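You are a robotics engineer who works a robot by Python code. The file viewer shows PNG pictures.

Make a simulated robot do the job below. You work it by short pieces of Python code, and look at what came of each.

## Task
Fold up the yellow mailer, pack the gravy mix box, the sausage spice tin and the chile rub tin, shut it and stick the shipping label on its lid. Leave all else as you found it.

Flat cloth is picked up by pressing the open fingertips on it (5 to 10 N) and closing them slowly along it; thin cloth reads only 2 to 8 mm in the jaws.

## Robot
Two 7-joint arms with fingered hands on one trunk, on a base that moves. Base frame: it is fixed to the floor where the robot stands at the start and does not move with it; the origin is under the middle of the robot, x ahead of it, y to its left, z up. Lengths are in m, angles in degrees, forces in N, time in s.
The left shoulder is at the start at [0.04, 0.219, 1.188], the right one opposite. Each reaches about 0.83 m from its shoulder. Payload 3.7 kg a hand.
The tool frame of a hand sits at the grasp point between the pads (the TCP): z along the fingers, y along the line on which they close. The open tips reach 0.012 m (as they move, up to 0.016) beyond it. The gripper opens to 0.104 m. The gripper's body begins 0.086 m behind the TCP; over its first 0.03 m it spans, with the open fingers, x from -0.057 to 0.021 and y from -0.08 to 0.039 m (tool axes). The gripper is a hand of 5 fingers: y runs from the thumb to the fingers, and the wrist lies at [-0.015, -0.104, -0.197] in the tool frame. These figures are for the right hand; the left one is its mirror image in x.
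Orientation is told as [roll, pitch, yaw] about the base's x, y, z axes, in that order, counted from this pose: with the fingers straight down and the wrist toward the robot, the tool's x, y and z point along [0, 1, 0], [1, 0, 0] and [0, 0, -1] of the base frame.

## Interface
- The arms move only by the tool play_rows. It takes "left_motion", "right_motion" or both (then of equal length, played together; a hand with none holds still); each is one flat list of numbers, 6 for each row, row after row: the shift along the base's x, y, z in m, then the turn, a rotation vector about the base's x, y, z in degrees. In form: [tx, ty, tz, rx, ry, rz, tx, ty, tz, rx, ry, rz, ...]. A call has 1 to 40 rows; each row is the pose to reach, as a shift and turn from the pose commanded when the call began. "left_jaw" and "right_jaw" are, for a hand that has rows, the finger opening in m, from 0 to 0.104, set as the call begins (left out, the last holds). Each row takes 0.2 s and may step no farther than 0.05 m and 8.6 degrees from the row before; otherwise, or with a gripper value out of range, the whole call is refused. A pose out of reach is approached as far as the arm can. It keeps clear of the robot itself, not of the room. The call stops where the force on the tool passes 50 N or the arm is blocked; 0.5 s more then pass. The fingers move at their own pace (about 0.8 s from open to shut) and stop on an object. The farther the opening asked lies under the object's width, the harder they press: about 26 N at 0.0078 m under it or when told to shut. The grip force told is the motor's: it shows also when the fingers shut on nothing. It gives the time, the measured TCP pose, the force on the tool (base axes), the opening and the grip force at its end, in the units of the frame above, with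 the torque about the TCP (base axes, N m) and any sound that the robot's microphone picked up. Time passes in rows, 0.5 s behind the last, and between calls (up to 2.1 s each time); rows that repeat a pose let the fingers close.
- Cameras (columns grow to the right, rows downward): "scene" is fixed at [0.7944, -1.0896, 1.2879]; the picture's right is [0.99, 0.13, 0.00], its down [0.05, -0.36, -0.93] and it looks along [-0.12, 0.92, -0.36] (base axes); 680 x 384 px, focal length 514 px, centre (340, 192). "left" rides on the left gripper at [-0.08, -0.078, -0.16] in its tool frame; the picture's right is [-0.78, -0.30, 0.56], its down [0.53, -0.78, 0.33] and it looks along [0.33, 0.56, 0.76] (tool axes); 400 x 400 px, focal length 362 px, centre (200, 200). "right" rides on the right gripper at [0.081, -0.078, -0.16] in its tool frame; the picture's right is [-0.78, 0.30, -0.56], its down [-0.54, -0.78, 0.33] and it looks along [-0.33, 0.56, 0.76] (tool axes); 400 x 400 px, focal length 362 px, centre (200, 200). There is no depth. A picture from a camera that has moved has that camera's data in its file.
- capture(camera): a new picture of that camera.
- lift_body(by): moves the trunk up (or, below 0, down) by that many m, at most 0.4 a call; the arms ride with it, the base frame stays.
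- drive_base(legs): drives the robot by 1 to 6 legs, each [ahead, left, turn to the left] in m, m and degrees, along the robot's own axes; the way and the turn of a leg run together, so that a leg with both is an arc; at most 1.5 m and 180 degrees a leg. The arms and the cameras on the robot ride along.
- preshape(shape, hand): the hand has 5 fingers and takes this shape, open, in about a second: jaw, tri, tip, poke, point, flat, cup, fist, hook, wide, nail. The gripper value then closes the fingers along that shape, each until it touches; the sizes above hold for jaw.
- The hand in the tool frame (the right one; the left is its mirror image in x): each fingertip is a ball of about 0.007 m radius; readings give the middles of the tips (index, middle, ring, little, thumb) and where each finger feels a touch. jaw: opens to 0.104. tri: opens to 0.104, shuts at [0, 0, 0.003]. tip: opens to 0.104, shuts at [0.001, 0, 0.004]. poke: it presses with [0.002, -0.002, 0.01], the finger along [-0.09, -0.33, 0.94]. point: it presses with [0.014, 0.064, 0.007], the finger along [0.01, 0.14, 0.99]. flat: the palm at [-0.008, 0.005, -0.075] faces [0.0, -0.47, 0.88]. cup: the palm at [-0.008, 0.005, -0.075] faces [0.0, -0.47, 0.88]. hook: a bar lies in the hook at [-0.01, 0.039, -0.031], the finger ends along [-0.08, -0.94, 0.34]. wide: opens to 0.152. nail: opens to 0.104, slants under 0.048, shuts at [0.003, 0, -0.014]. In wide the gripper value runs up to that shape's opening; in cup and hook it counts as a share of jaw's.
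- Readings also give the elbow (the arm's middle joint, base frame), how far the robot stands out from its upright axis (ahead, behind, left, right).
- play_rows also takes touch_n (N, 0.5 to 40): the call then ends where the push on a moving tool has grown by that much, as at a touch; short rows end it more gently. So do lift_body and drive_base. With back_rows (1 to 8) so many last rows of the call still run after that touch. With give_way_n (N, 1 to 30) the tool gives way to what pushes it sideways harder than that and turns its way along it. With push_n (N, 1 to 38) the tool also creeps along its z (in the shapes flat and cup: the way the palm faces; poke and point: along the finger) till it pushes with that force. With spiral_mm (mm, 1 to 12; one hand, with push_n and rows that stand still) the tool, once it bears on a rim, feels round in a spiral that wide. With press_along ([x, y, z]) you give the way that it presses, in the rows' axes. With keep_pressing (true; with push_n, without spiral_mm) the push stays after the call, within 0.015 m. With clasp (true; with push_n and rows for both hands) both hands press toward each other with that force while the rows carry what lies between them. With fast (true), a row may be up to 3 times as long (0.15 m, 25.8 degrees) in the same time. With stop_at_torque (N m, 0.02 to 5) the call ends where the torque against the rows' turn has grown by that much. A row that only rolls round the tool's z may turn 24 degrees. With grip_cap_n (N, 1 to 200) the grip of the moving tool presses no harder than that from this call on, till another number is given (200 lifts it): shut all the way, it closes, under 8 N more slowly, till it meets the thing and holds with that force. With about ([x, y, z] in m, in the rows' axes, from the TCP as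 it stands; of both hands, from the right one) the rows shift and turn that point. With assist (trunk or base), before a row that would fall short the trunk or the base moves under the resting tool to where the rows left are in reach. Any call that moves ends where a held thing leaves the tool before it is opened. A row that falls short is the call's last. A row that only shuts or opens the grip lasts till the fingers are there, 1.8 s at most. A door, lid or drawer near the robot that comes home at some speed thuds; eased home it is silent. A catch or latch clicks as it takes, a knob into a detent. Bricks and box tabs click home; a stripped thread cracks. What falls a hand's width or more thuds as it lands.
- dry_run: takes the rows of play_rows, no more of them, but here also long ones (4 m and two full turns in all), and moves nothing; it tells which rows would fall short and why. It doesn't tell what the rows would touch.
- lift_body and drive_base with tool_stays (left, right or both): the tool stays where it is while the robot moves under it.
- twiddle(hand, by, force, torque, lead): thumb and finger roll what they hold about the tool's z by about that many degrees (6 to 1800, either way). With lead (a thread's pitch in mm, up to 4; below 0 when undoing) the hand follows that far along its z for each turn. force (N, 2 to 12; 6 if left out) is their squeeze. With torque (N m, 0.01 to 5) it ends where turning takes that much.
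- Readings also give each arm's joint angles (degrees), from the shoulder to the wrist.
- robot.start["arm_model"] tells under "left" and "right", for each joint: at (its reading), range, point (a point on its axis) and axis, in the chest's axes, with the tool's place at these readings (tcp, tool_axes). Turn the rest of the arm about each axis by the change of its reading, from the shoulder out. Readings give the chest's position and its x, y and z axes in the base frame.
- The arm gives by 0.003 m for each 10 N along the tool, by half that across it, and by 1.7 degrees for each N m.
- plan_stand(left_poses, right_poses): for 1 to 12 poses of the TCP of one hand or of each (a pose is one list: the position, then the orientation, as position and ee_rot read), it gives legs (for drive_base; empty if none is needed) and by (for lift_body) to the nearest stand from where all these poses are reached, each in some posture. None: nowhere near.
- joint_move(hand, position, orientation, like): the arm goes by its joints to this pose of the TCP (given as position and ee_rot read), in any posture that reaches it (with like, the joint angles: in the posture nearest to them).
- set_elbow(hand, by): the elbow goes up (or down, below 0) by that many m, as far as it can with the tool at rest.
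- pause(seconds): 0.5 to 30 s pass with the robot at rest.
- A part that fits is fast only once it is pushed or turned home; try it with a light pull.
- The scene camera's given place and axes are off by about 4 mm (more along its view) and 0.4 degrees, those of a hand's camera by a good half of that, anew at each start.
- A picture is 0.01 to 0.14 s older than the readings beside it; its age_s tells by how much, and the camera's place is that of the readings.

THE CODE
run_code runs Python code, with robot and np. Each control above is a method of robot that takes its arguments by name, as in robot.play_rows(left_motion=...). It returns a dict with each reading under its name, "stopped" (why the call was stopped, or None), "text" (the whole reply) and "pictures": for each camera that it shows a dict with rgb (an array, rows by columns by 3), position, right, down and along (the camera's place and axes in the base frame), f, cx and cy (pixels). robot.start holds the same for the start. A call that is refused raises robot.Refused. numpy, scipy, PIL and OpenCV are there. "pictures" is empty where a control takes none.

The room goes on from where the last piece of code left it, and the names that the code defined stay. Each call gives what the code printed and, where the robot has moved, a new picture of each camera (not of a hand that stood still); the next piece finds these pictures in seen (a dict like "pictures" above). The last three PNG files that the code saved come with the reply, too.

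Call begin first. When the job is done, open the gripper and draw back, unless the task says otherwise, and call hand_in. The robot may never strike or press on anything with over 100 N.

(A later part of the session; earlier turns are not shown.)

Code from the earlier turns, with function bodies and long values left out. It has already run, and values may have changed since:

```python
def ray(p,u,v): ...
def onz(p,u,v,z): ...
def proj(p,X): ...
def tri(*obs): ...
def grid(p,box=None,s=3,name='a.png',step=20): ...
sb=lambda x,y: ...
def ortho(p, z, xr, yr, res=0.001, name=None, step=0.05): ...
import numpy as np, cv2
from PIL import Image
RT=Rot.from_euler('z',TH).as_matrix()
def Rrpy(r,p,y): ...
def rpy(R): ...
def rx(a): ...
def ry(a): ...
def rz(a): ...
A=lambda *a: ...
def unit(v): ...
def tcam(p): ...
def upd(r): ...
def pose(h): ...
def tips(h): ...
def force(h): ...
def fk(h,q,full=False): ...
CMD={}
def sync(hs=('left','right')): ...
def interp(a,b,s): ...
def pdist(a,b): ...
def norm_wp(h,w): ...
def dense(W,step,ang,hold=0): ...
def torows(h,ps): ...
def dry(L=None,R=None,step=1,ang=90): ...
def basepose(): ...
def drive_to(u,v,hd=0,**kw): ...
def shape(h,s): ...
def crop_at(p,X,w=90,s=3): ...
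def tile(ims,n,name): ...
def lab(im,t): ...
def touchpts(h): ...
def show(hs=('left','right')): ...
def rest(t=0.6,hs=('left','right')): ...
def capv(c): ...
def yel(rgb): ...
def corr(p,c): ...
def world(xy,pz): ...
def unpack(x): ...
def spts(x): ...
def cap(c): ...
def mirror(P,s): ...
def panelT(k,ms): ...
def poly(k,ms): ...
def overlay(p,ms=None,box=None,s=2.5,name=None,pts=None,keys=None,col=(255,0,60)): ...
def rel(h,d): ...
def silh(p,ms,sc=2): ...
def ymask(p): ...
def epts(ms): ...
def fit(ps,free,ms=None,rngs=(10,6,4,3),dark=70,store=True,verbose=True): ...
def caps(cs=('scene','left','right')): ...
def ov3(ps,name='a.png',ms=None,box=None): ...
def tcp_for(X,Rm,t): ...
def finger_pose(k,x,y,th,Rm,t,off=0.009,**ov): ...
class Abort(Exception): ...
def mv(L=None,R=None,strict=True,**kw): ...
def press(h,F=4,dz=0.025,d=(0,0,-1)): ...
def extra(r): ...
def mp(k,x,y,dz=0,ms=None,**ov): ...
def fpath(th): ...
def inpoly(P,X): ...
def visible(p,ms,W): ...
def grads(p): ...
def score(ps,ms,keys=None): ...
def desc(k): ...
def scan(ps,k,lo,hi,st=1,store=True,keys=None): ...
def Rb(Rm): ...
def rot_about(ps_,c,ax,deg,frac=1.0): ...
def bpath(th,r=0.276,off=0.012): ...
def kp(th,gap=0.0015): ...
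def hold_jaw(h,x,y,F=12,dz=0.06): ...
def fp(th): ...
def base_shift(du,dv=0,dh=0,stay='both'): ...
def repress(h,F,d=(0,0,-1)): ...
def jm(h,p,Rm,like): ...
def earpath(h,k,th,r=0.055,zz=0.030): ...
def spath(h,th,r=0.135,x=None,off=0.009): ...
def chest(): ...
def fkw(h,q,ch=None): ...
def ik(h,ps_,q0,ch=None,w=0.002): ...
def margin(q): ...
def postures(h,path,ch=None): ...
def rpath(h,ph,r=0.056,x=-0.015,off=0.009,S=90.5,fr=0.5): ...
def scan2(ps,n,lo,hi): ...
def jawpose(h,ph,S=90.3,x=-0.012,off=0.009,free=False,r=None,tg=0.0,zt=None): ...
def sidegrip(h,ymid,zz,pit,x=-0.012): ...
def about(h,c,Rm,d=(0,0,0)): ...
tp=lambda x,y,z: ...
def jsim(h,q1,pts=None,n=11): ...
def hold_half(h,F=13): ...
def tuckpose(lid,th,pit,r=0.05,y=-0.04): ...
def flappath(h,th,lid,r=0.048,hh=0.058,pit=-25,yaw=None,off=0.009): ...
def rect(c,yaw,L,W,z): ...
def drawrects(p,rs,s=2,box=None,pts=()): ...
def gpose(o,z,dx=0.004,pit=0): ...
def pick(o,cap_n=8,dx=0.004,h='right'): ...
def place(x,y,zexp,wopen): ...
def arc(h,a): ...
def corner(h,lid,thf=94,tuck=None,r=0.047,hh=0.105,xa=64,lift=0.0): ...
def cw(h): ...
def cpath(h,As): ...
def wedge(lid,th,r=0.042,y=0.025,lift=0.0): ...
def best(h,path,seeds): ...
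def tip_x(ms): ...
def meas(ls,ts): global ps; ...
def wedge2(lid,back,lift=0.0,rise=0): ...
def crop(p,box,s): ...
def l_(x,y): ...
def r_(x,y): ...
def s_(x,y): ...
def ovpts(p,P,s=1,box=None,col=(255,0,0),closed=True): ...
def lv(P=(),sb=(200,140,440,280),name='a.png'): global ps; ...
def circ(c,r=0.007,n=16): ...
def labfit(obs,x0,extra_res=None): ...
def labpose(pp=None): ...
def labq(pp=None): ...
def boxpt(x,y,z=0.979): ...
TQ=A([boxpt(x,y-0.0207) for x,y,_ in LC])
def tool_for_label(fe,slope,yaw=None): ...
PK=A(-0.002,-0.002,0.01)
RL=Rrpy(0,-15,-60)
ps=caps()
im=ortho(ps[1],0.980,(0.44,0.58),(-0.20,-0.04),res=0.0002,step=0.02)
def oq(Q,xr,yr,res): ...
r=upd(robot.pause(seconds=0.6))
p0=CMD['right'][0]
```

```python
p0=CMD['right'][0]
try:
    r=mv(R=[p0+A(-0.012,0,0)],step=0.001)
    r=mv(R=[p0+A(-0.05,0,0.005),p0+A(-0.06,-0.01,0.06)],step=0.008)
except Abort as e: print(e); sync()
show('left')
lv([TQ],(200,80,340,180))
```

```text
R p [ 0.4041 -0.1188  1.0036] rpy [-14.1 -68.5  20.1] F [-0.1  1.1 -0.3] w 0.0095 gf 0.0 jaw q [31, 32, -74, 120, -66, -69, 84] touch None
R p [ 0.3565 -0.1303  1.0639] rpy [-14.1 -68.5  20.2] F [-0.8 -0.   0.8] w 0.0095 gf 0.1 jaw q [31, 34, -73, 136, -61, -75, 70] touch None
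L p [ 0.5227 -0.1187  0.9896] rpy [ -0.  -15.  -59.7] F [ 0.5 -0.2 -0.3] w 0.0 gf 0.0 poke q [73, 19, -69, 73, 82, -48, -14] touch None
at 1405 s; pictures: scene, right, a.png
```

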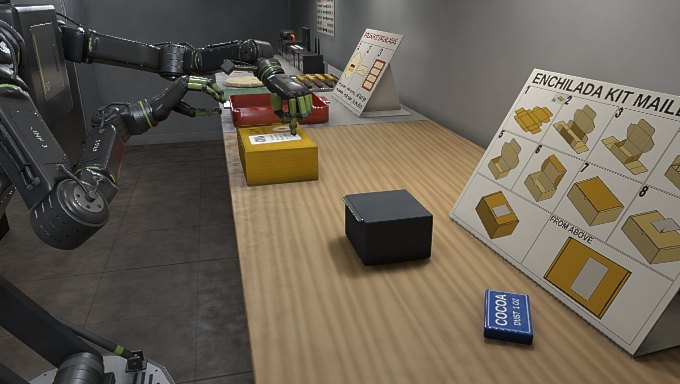

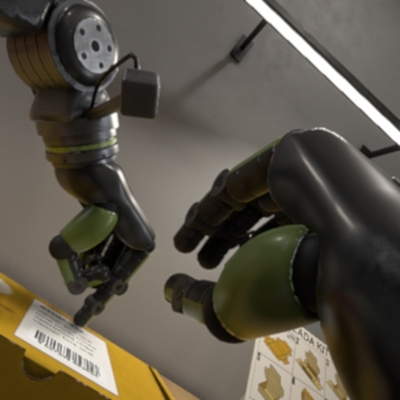

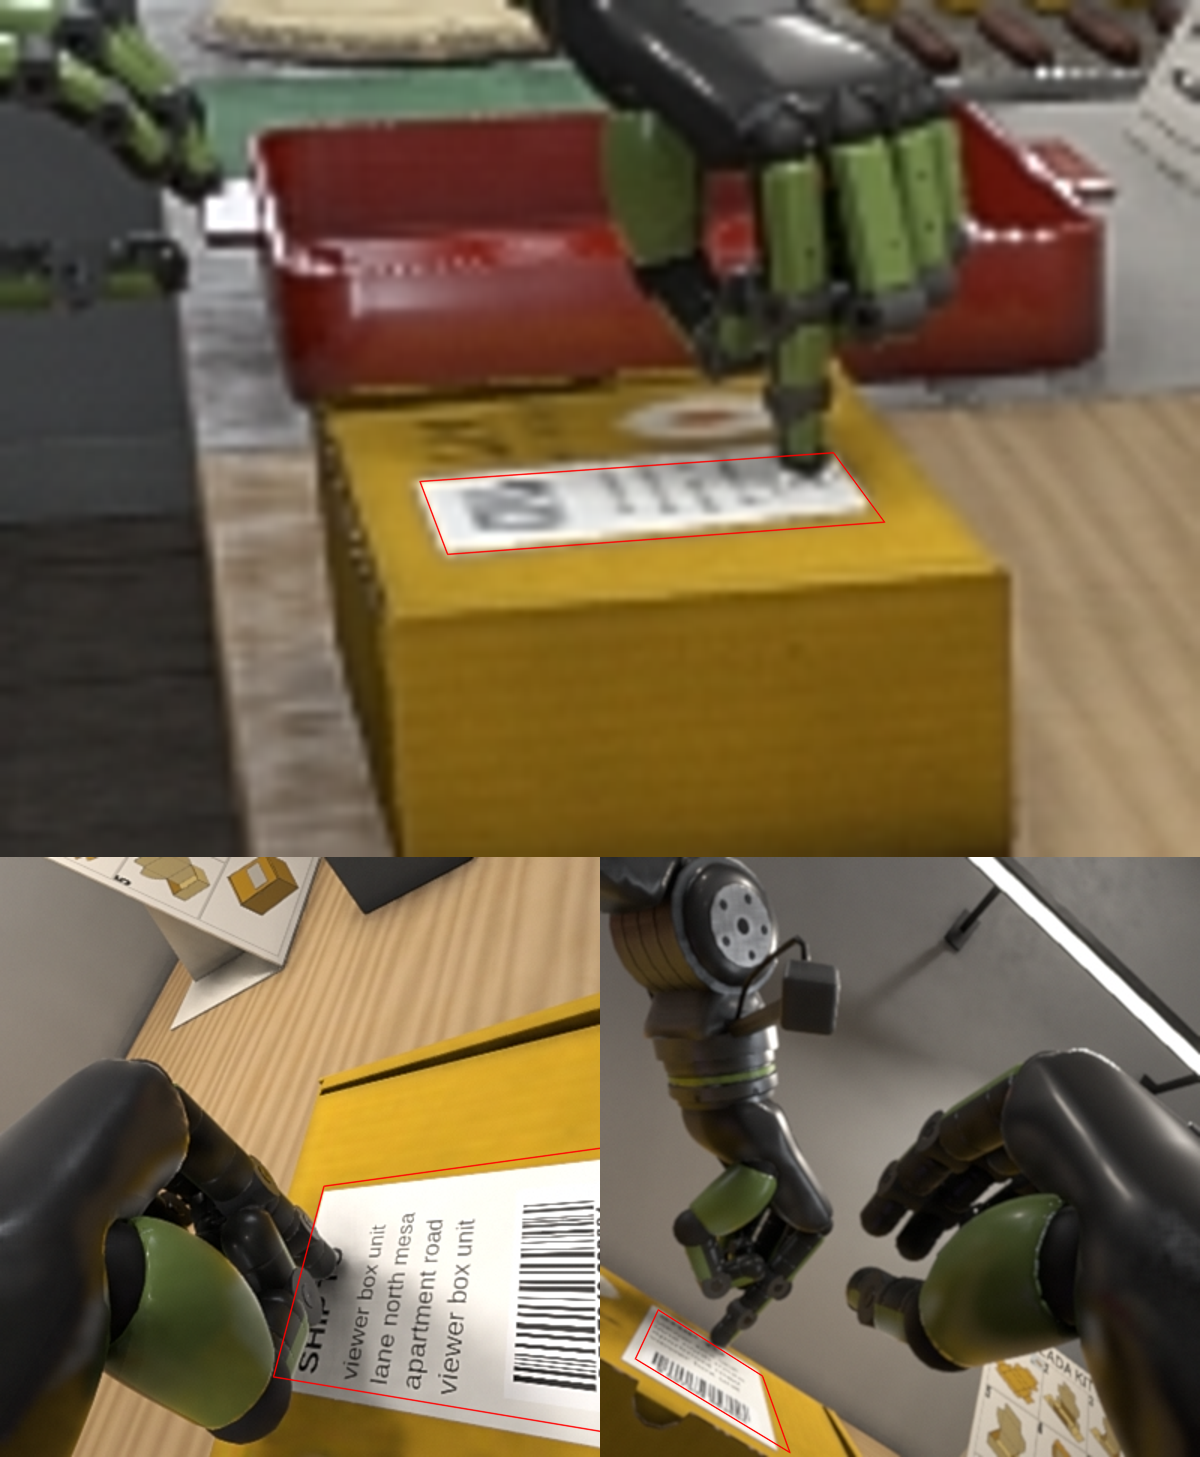

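```python
def dab(x,y,F=6,zmin=0.971,hold=1.0):
    X=boxpt(x,y-0.019,0.0)
    def at(z): return (tcp_for(X+A(0,0,z),RL,PK),RL)
    try:
        mv(L=[(A(*CMD['left'][0][:2],at(0.992)[0][2]),RL)],step=0.003,quiet=True)
    except Abort as e: print('lift',e); sync('left')
    mv(L=[at(0.992),at(0.984)],step=0.008,quiet=True)
    r=mv(L=[at(zmin)],step=0.001,touch_n=F,quiet=True); sync('left')
    s=r['stopped']; n=extra(r)
    r=upd(robot.pause(seconds=hold))
    print((x,y),'stopped' if s else 'no stop','F',(RT.T@A(r['left_mean force'])).round(1),'tip',tips('left')[0].round(4),'tcp z',round(pose('left')[0][2],4),n,extra(r))
sync()
dab(0.042,0,6)
dab(0.0,0,6)
lv([TQ],(200,80,340,180))
```

```text
(0.042, 0) stopped F [-0.2 -0.   1.3] tip [ 0.5177 -0.1139  0.9866] tcp z 0.9899 [] []
(0.0, 0) stopped F [0.  0.  1.8] tip [ 0.4774 -0.1174  0.9841] tcp z 0.9872 [] []
at 1419 s; pictures: scene, left, a.png
```

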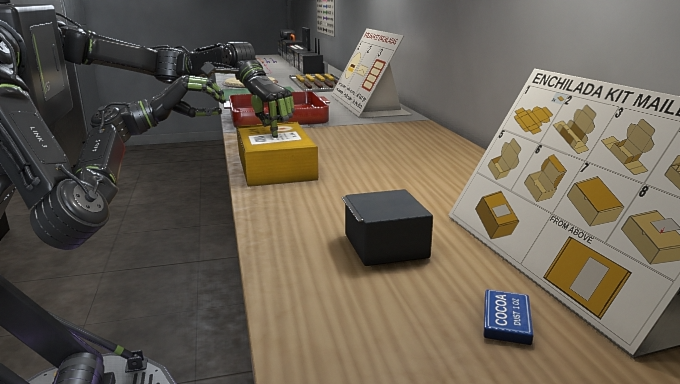

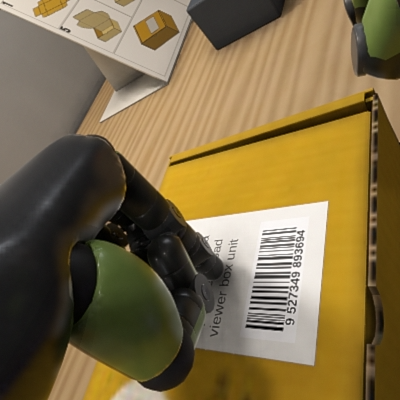

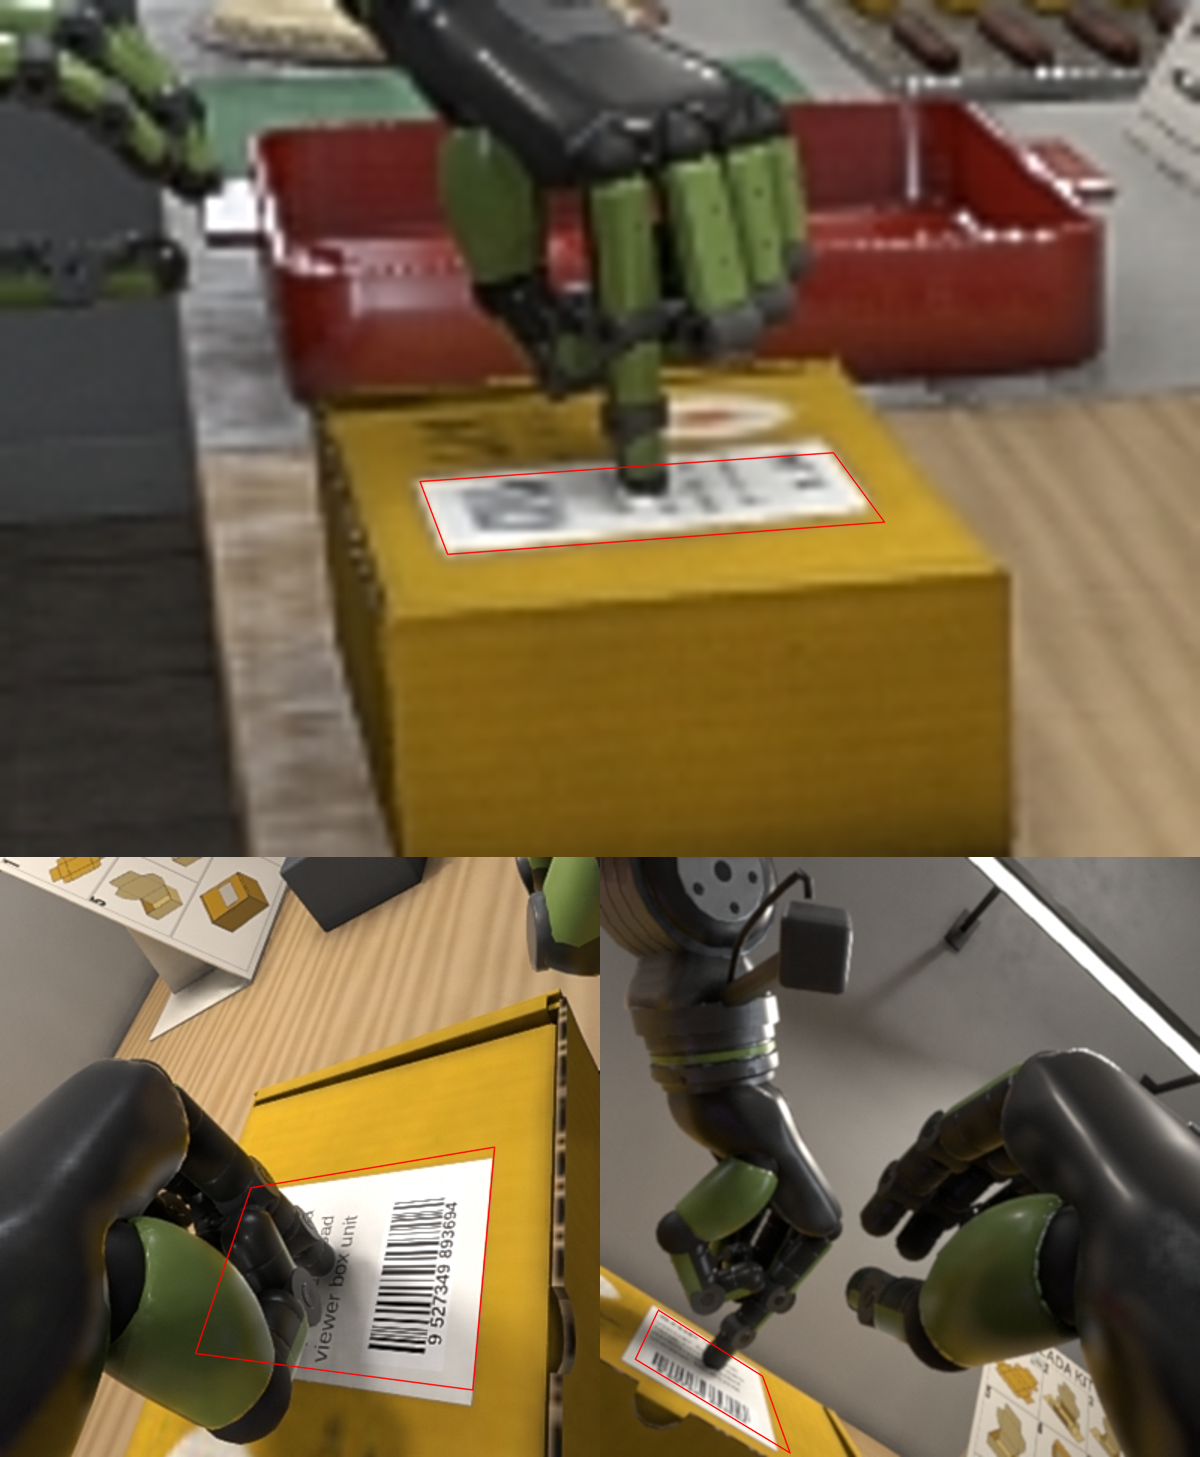

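```python
def dab2(x,y,F=8,n=12):
    X=boxpt(x,y-0.019,0.0)
    def at(z): return (tcp_for(X+A(0,0,z),RL,PK),RL)
    try:
        mv(L=[(A(*CMD['left'][0][:2],at(0.991)[0][2]),RL)],step=0.003,quiet=True)
    except Abort as e: print('lift',e); sync('left')
    mv(L=[at(0.991),at(0.9775+0.045*x+0.003)],step=0.008,quiet=True)
    r=mv(L=[CMD['left']],hold=n,push_n=F,quiet=True); sync('left')
    print((x,y),r['stopped'],'F',(RT.T@A(r['left_contact_force'])).round(1),r.get('left_mean force'),'tip',tips('left')[0].round(4),'tcp z',round(pose('left')[0][2],4))
    return r
r=dab2(0,0,8)
lv([TQ],(200,80,340,180))
```

```text
(0, 0) None F [-2.4 -0.6  7.8] [-1.32, -0.29, 7.0] tip [ 0.4757 -0.1156  0.9851] tcp z 0.9878
at 1424 s; pictures: scene, a.png
```

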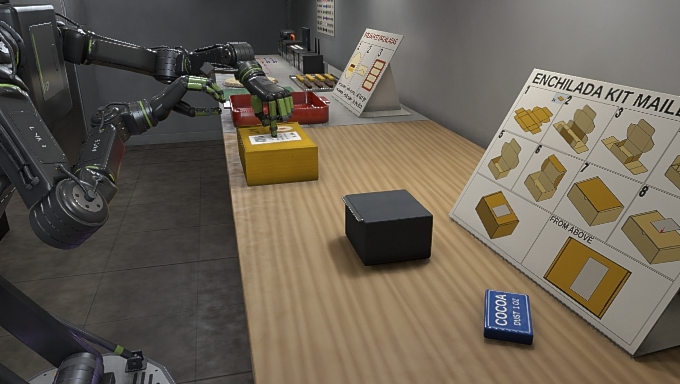

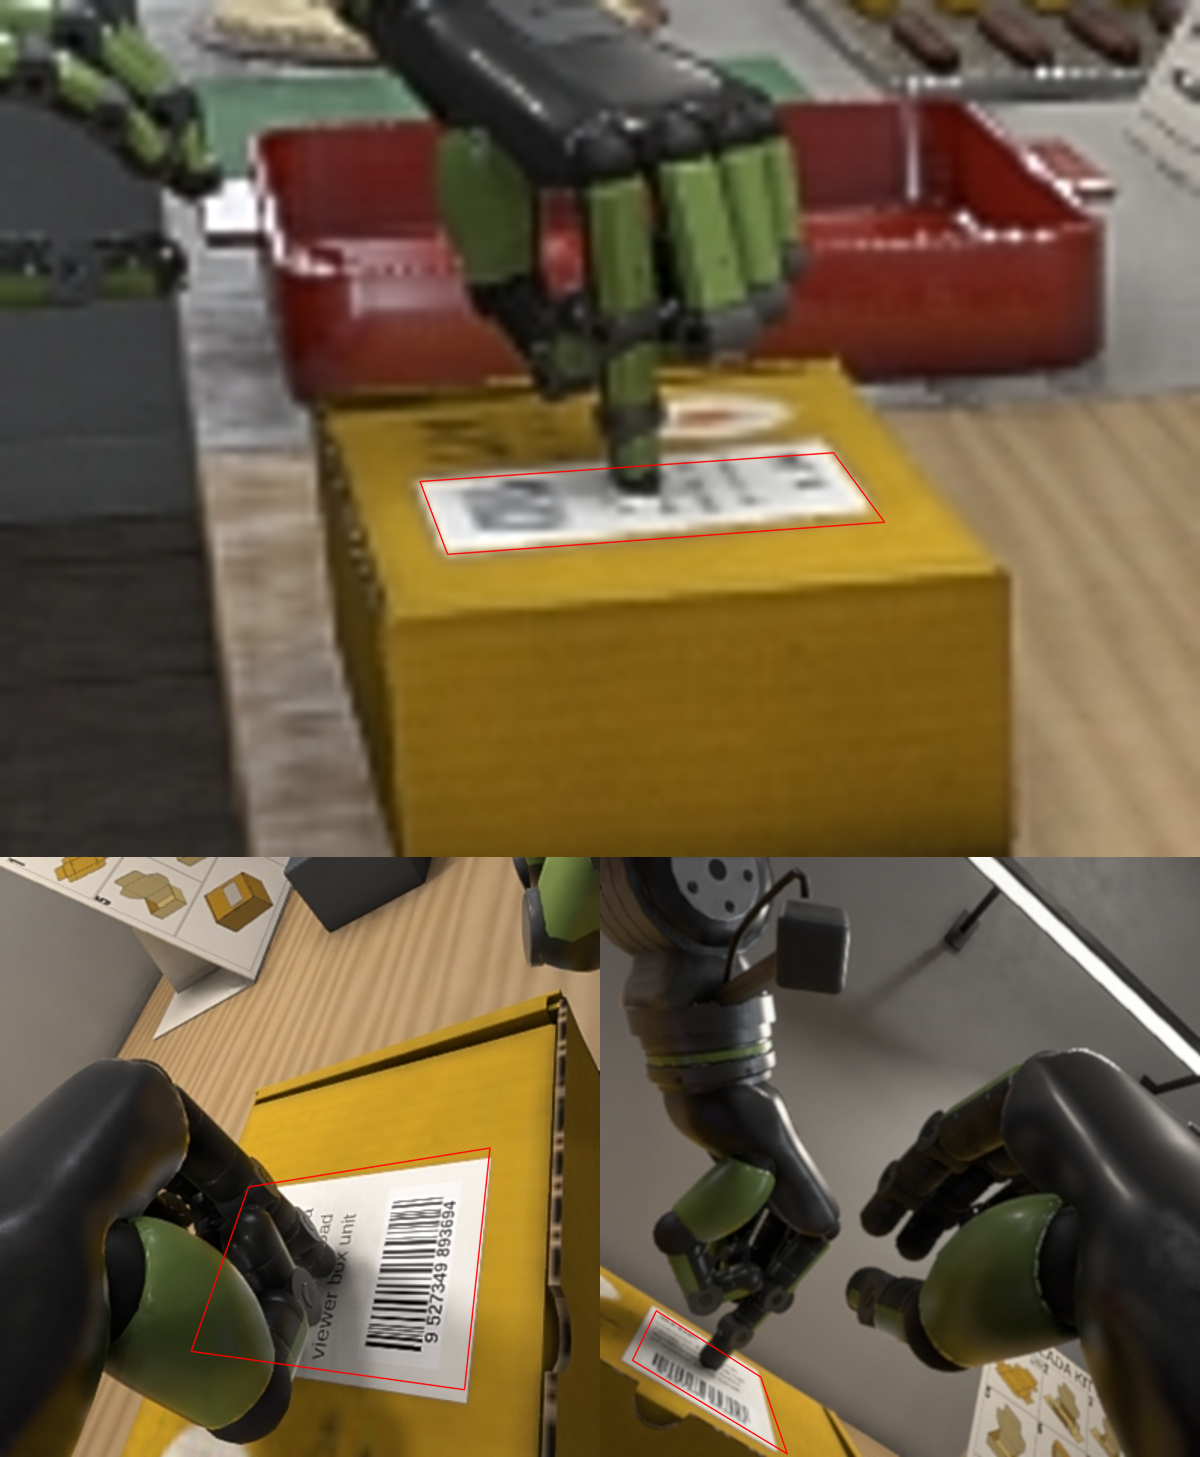

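```python
try: mv(L=[CMD['left'][0]+A(0,0,0.012)],step=0.003,quiet=True)
except Abort as e: print(e); sync('left')
mv(R=[(A(0.37,-0.34,1.08),Rrpy(0,-60,10))],step=0.02)
for x,y in ((0.045,0.026),(0.045,0),(0.045,-0.026),(0.0,-0.026),(-0.046,-0.026),(-0.046,0),(-0.046,0.026),(0.0,0.026)):
    r=dab2(x,y,7,n=10)
    if r['stopped']: break
try: mv(L=[CMD['left'][0]+A(0,0,0.012)],step=0.003,quiet=True)
except Abort as e: print(e); sync('left')
lv([TQ],(200,80,340,180))
```

```text
!! right off by 0.1046 5.4
  NOTE ['right hand out of reach, approached as far as the arm can: row 6 (row 6: joint 4 at its end (1 is at the shoulder); short by 0.01 m and 1.0 degrees)']
R p [ 0.3651 -0.2358  1.0718] rpy [ -5.5 -64.5  13.5] F [ 0.9 -0.1  0.8] w 0.0095 gf 0.0 jaw q [29, 60, -63, 144, -50, -66, 87] touch None
Traceback (most recent call last):
  File "code199", line 3, in <module>
    mv(R=[(A(0.37,-0.34,1.08),Rrpy(0,-60,10))],step=0.02)
    ~~^^^^^^^^^^^^^^^^^^^^^^^^^^^^^^^^^^^^^^^^^^^^^^^^^^^
  File "code27", line 8, in mv
    if r['stopped'] or 'out of reach' in r['text']: raise Abort(r['stopped'] or 'reach')
                                                    ^^^^^^^^^^^^^^^^^^^^^^^^^^^^^^^^^^^^
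Abort: reach
at 1426 s; pictures: scene, right, left
```

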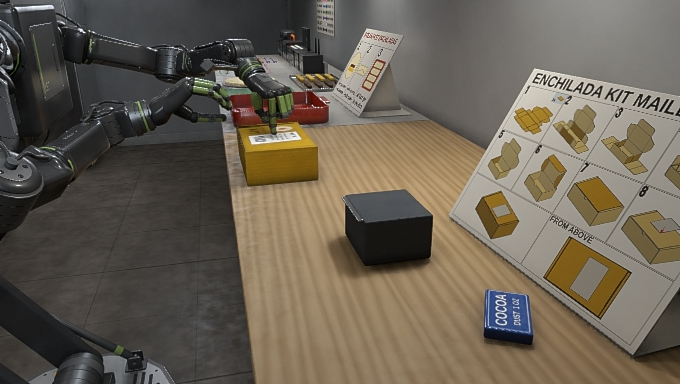

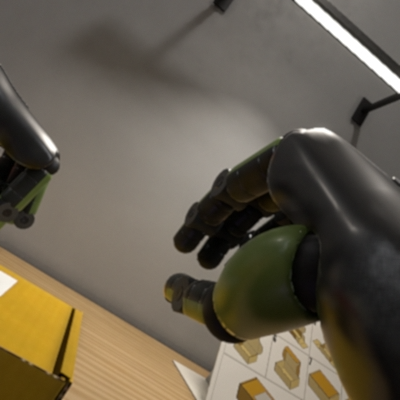

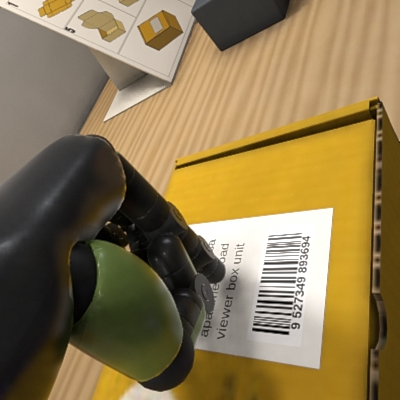

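```python
mv(R=[(A(0.45,-0.30,1.07),Rrpy(0,-45,25))],step=0.02)
for x,y in ((0.045,0.026),(0.045,0),(0.045,-0.026),(0.0,-0.026),(-0.046,-0.026),(-0.046,0),(-0.046,0.026),(0.0,0.026)):
    r=dab2(x,y,7,n=10)
    if r['stopped']: break
try: mv(L=[CMD['left'][0]+A(0,0,0.012)],step=0.003,quiet=True)
except Abort as e: print(e); sync('left')
lv([TQ],(200,80,340,180))
```

```text
R p [ 0.4506 -0.2989  1.0694] rpy [ -0.5 -45.2  25.4] F [-0.2 -0.   0.6] w 0.0095 gf 0.1 jaw q [54, 76, -63, 124, 4, -22, 76] touch None
(0.045, 0.026) None F [-2.1  2.   7.1] [-1.81, 0.21, 6.53] tip [ 0.525  -0.0923  0.9866] tcp z 0.989
(0.045, 0) None F [-1.   1.   7.2] [-0.93, 0.63, 6.54] tip [ 0.5229 -0.1178  0.9852] tcp z 0.9873
(0.045, -0.026) None F [-3.1  0.   7. ] [-0.97, -0.84, 6.16] tip [ 0.5224 -0.1417  0.9872] tcp z 0.9893
(0.0, -0.026) None F [-1.8  0.1  6.2] [-0.98, 0.52, 6.85] tip [ 0.4794 -0.1411  0.9852] tcp z 0.9881
(-0.046, -0.026) None F [-1.6  1.4  8.1] [-1.77, 0.51, 6.94] tip [ 0.4304 -0.1435  0.9838] tcp z 0.9871
(-0.046, 0) None F [-0.1 -0.4  7. ] [-0.46, 0.16, 6.8] tip [ 0.4309 -0.1159  0.9825] tcp z 0.9858
(-0.046, 0.026) None F [-0.5 -1.2  7.8] [-0.96, -0.79, 6.49] tip [ 0.431  -0.0925  0.9852] tcp z 0.9866
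(0.0, 0.026) None F [0.6 0.3 7.2] [0.43, 0.38, 6.8] tip [ 0.4773 -0.0915  0.9848] tcp z 0.987
at 1476 s; pictures: scene, right, left, a.png
```

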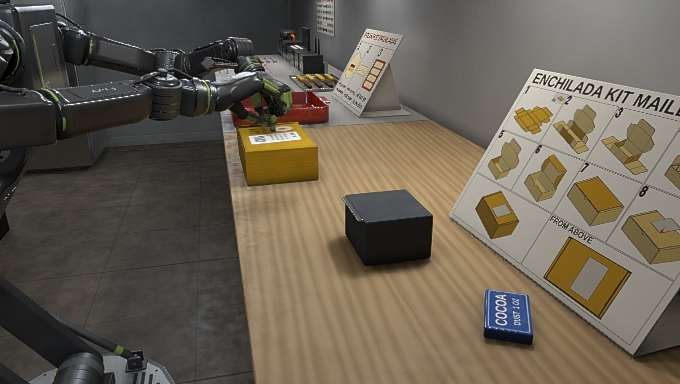

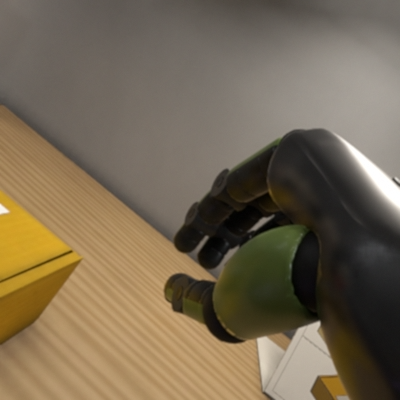

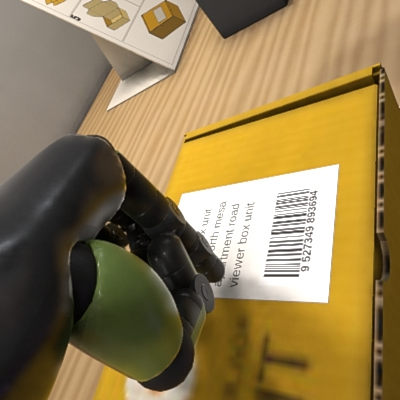

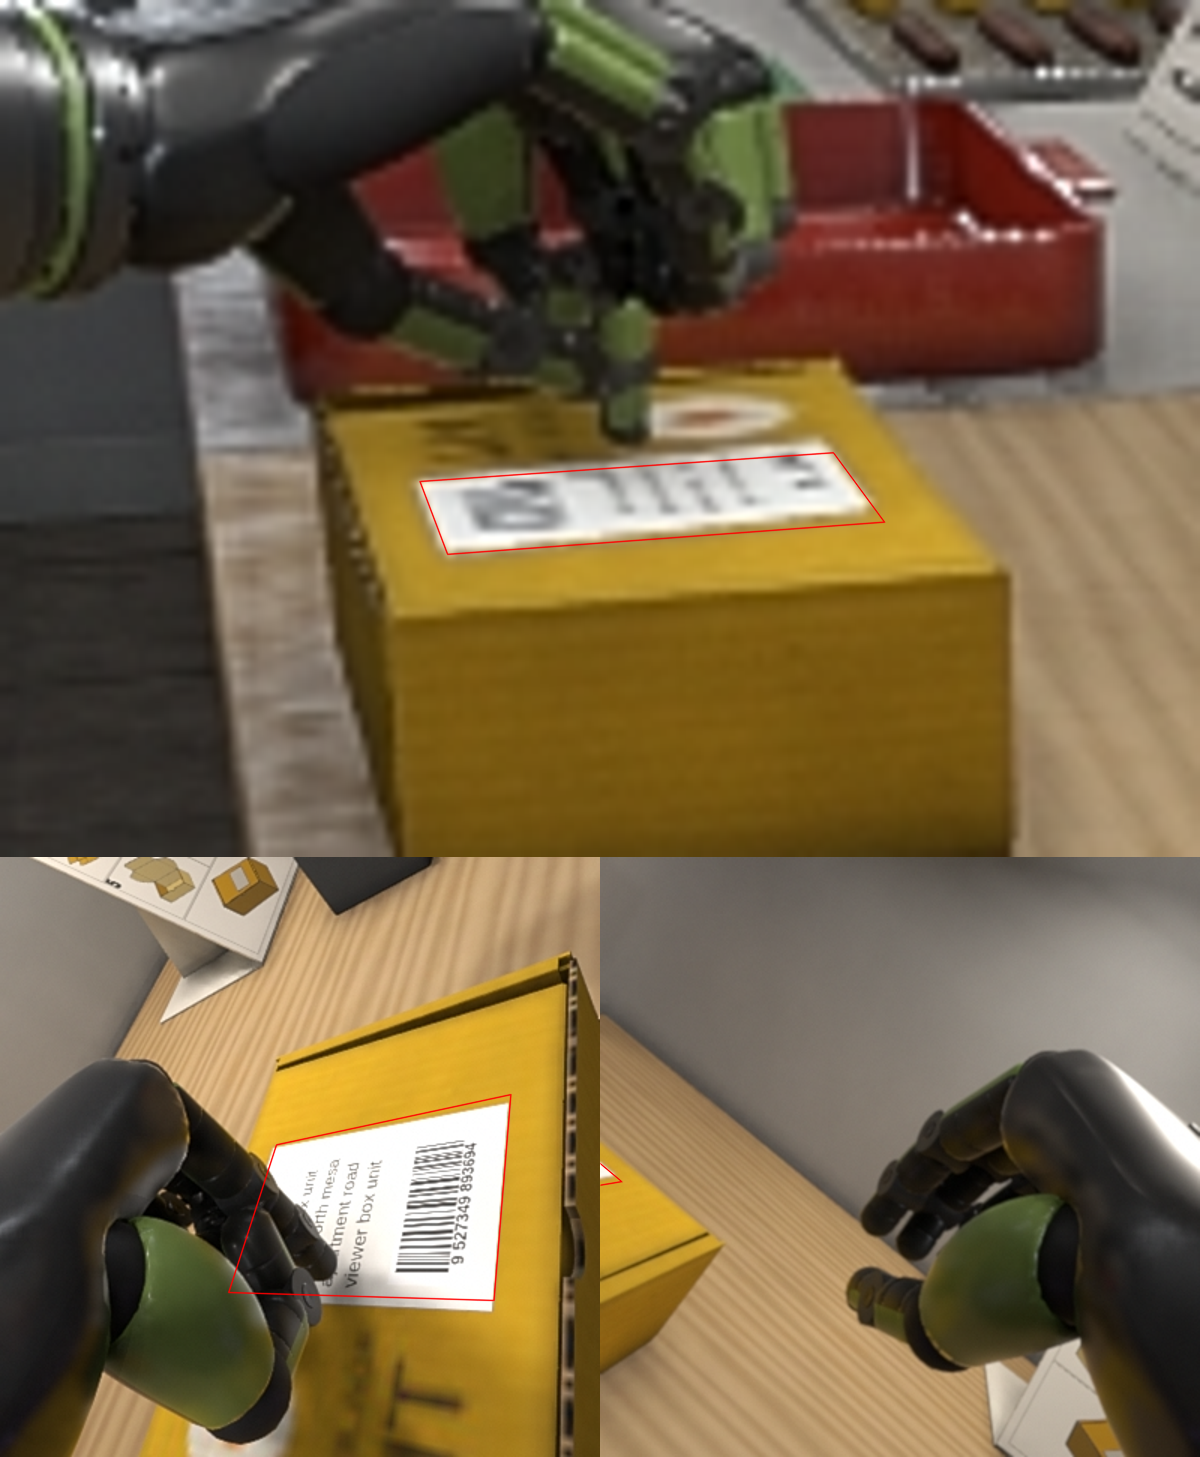

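```python
VP=(A(0.50,-0.06,1.09),Rrpy(0,0,-35))
mv(L=[CMD['left'][0]+A(0,0,0.03),VP],step=0.02)
upd(robot.pause(seconds=0.5)); pA=cap('left')
X=boxpt(-0.03,0.018-0.019,0.0)
at=lambda d:(tcp_for(X+A(d),RL,PK),RL)
mv(L=[at((0,0,1.02)),at((0,0,0.992))],step=0.015,quiet=True); mv(L=[at((0,0,0.980))],step=0.003,quiet=True)
r=mv(L=[CMD['left']],hold=8,push_n=3); sync('left'); print(tips('left')[0])
r=mv(L=[CMD['left'][0]+A(0,-0.012,0)],step=0.001,push_n=3); sync('left'); print(r['stopped'],tips('left')[0])
try: mv(L=[CMD['left'][0]+A(0,0,0.012)],step=0.003,quiet=True)
except Abort as e: print(e); sync('left')
mv(L=[CMD['left'][0]+A(0,0,0.03),VP],step=0.02)
upd(robot.pause(seconds=0.5)); pB=cap('left')
ims=[ortho(p,0.978,(0.38,0.57),(-0.24,0.04),res=0.0004) for p in (pA,pB)]
Image.fromarray(np.vstack(ims)).save('a.png')
```

```text
L p [ 0.5015 -0.0585  1.086 ] rpy [  0.    0.7 -35. ] F [-0.7 -0.1  0.2] w 0.0 gf 0.0 poke q [85, 20, -66, 81, 68, -78, 22] touch None
L p [ 0.4499 -0.0952  0.9853] rpy [  0.  -14.2 -59.9] F [-0.  -0.5  2.6] w 0.0 gf 0.2 poke q [65, 28, -65, 96, 70, -53, -1] touch [[0.4428, -0.0954, 0.9758], None, None, None, None]
[ 0.4434 -0.0913  0.9839]
L p [ 0.4476 -0.1083  0.9863] rpy [  0.1 -14.2 -59.9] F [0.3 1.6 3.1] w 0.0 gf 0.0 poke q [66, 26, -65, 95, 68, -53, 0] touch [[0.44, -0.1094, 0.9768], None, None, None, None]
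None [ 0.4412 -0.1043  0.9849]
L p [ 0.5013 -0.0605  1.0881] rpy [ -0.2  -0.1 -34.9] F [ 0.3 -0.6 -0.5] w 0.0 gf 0.0 poke q [84, 20, -64, 82, 66, -78, 22] touch None
at 1490 s; pictures: scene, left, a.png
```

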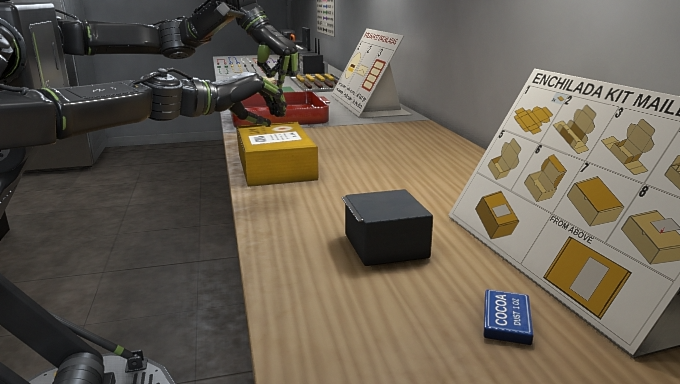

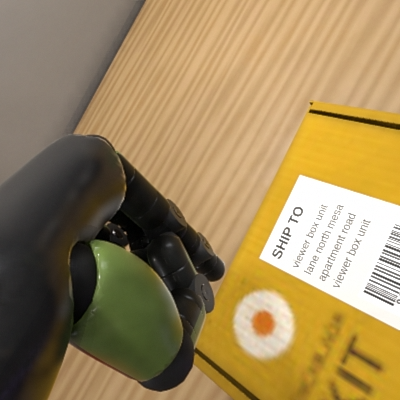

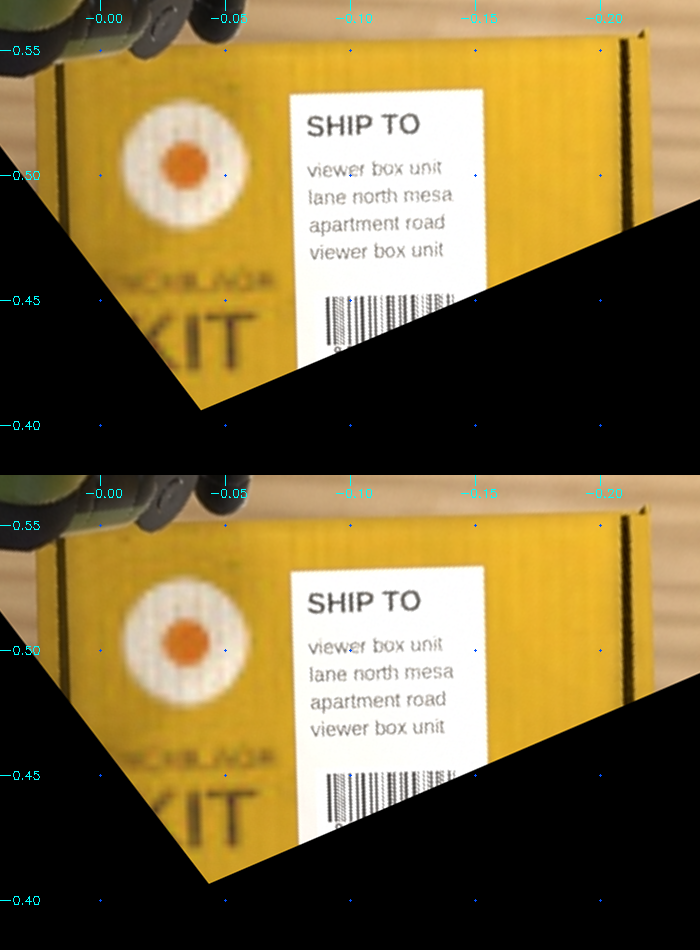

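```python
mv(L=[(A(0.44,-0.02,1.16),Rrpy(0,-5,-20))],R=[(A(0.46,-0.33,1.13),Rrpy(0,-30,20))],step=0.02)
shape('left','jaw')
mv(L=[CMD['left']],R=[CMD['right']],lj=0.09,rj=0.09,hold=5)
ps=caps()
drive_to(-0.25,-0.10,0)
upd(robot.pause(seconds=5))
s0=np.asarray(robot.start['pictures']['scene']['rgb']).astype(np.uint8); s1=np.asarray(cap('scene')['rgb']).astype(np.uint8)
Image.fromarray(np.vstack([s0,s1])).resize((1224,1382),Image.BICUBIC).save('a.png')
Image.fromarray(np.hstack([ovpts(p,[],1.5) for p in ps[1:]])).save('b.png')
```

```text
L p [ 0.4394 -0.0211  1.1578] rpy [  0.2  -5.4 -20.1] F [0.3 0.3 0.9] w 0.0 gf 0.0 poke q [88, 29, -61, 104, 61, -90, 47] touch None
R p [ 0.4603 -0.3291  1.1286] rpy [ -0.3 -30.2  20.6] F [-0.4 -0.6 -0.5] w 0.0095 gf 0.0 jaw q [78, 74, -69, 119, 56, -41, 39] touch None
left jaw []
L p [ 0.4398 -0.0214  1.1577] rpy [  0.   -5.2 -20.3] F [ 0.1 -0.   0.2] w 0.0886 gf 0.1 jaw q [88, 29, -61, 104, 62, -90, 47] touch None
R p [ 0.4605 -0.3288  1.1284] rpy [ -0.3 -30.2  20.6] F [ 0.  -0.   0.1] w 0.0879 gf 0.1 jaw q [78, 74, -69, 119, 56, -41, 39] touch None
base (array([-0.2483, -0.0963,  0.    ]), 0.3999999999999986) None []
at 1502 s; pictures: scene, right, left, a.png, b.png
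```

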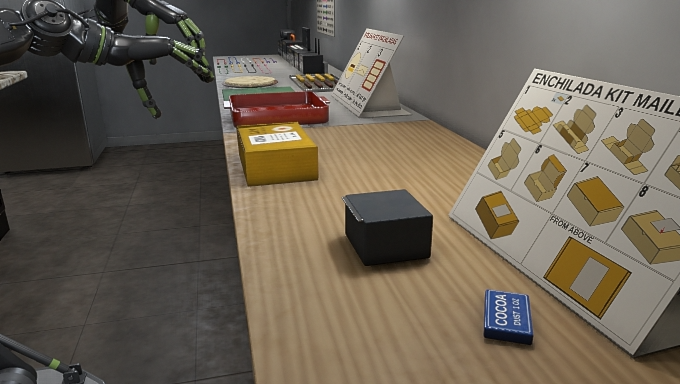

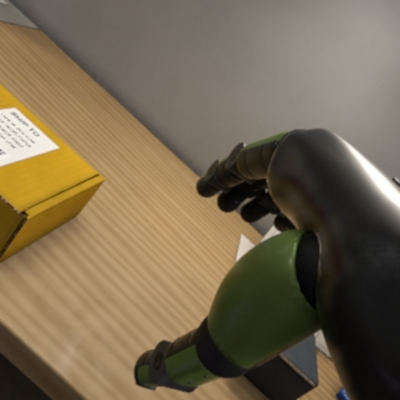

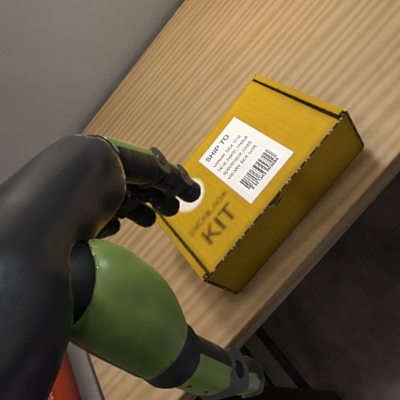

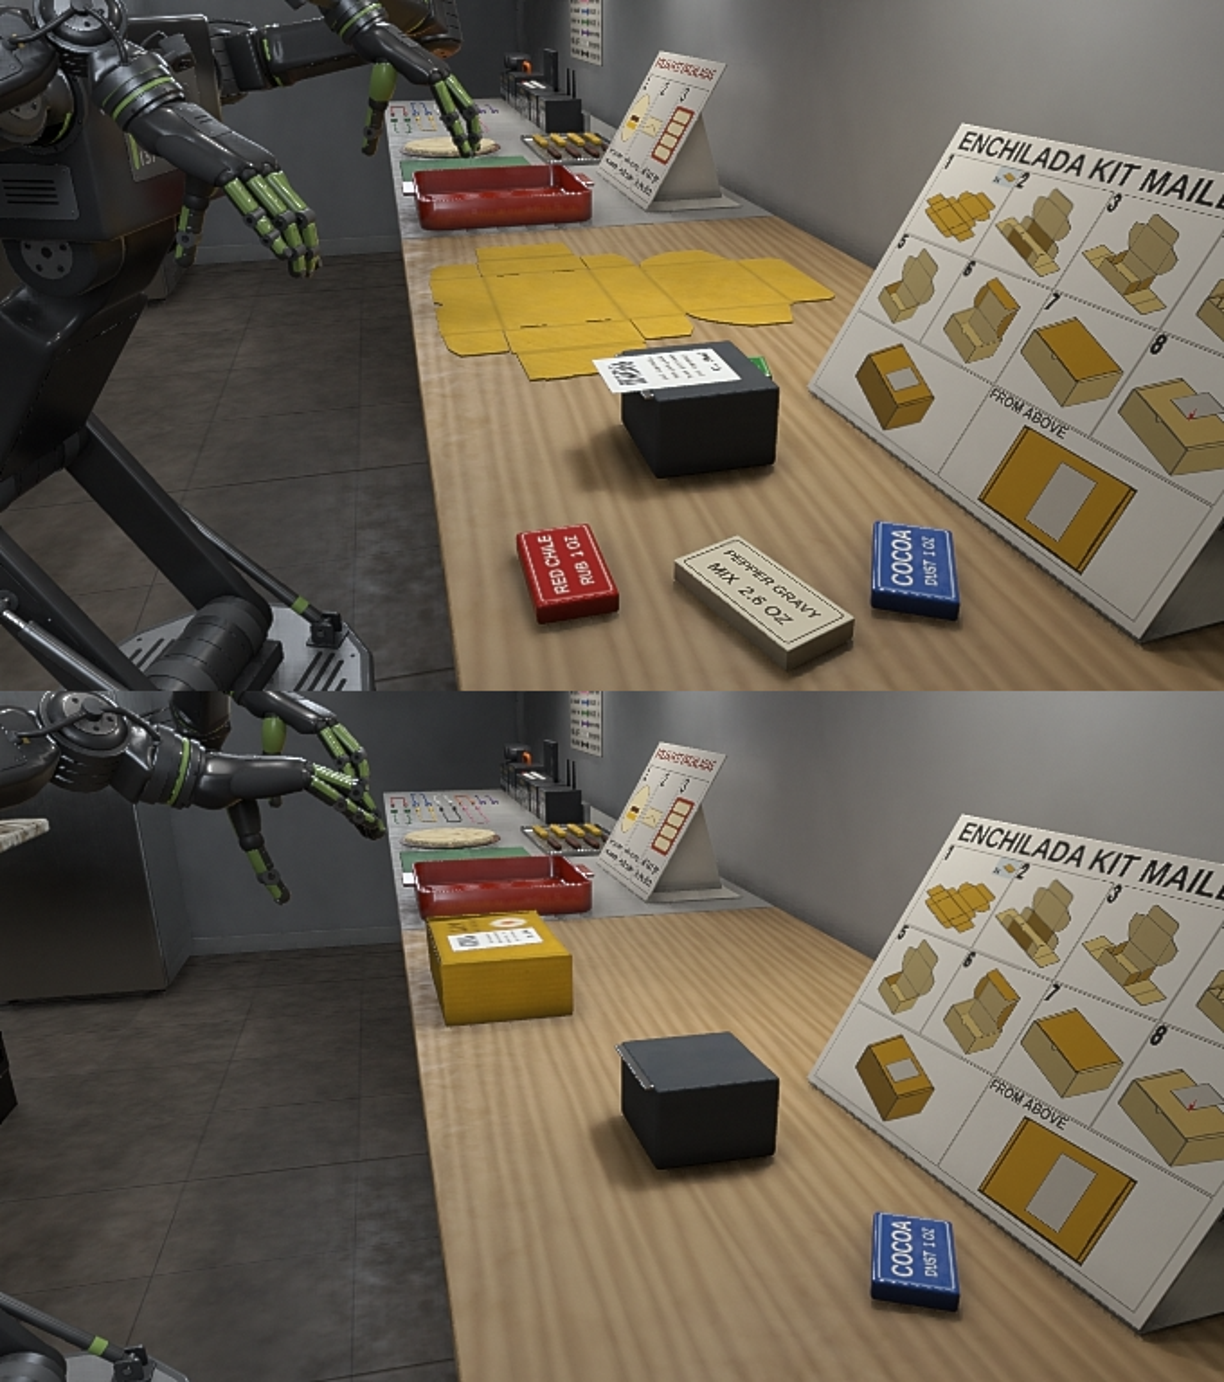

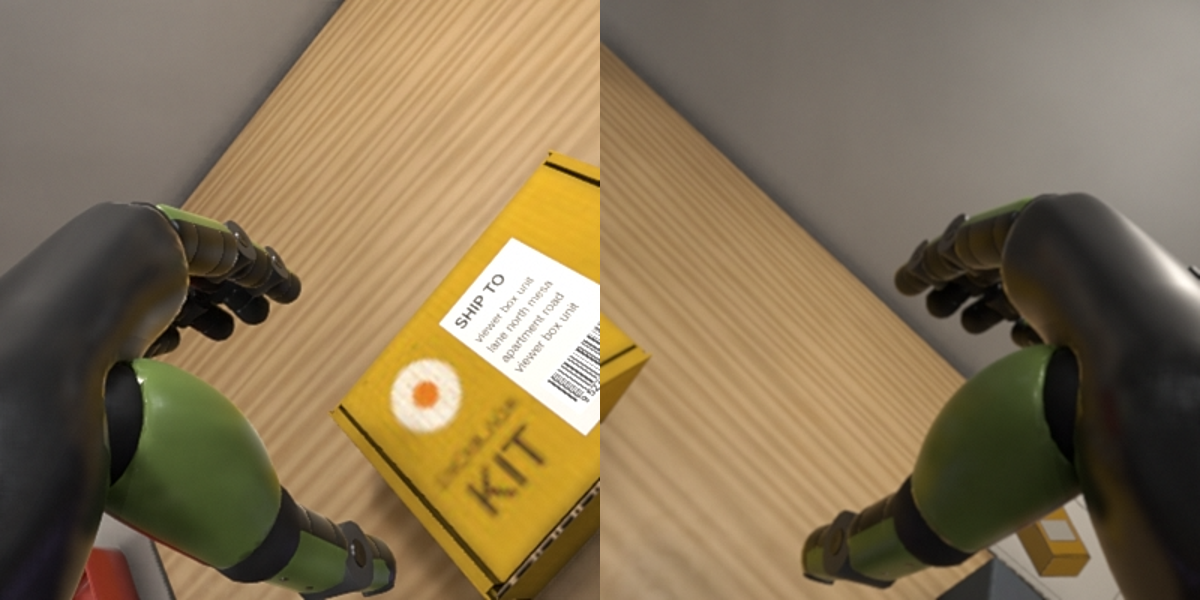

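Request:
hand_in()

```text
Handed in.
```

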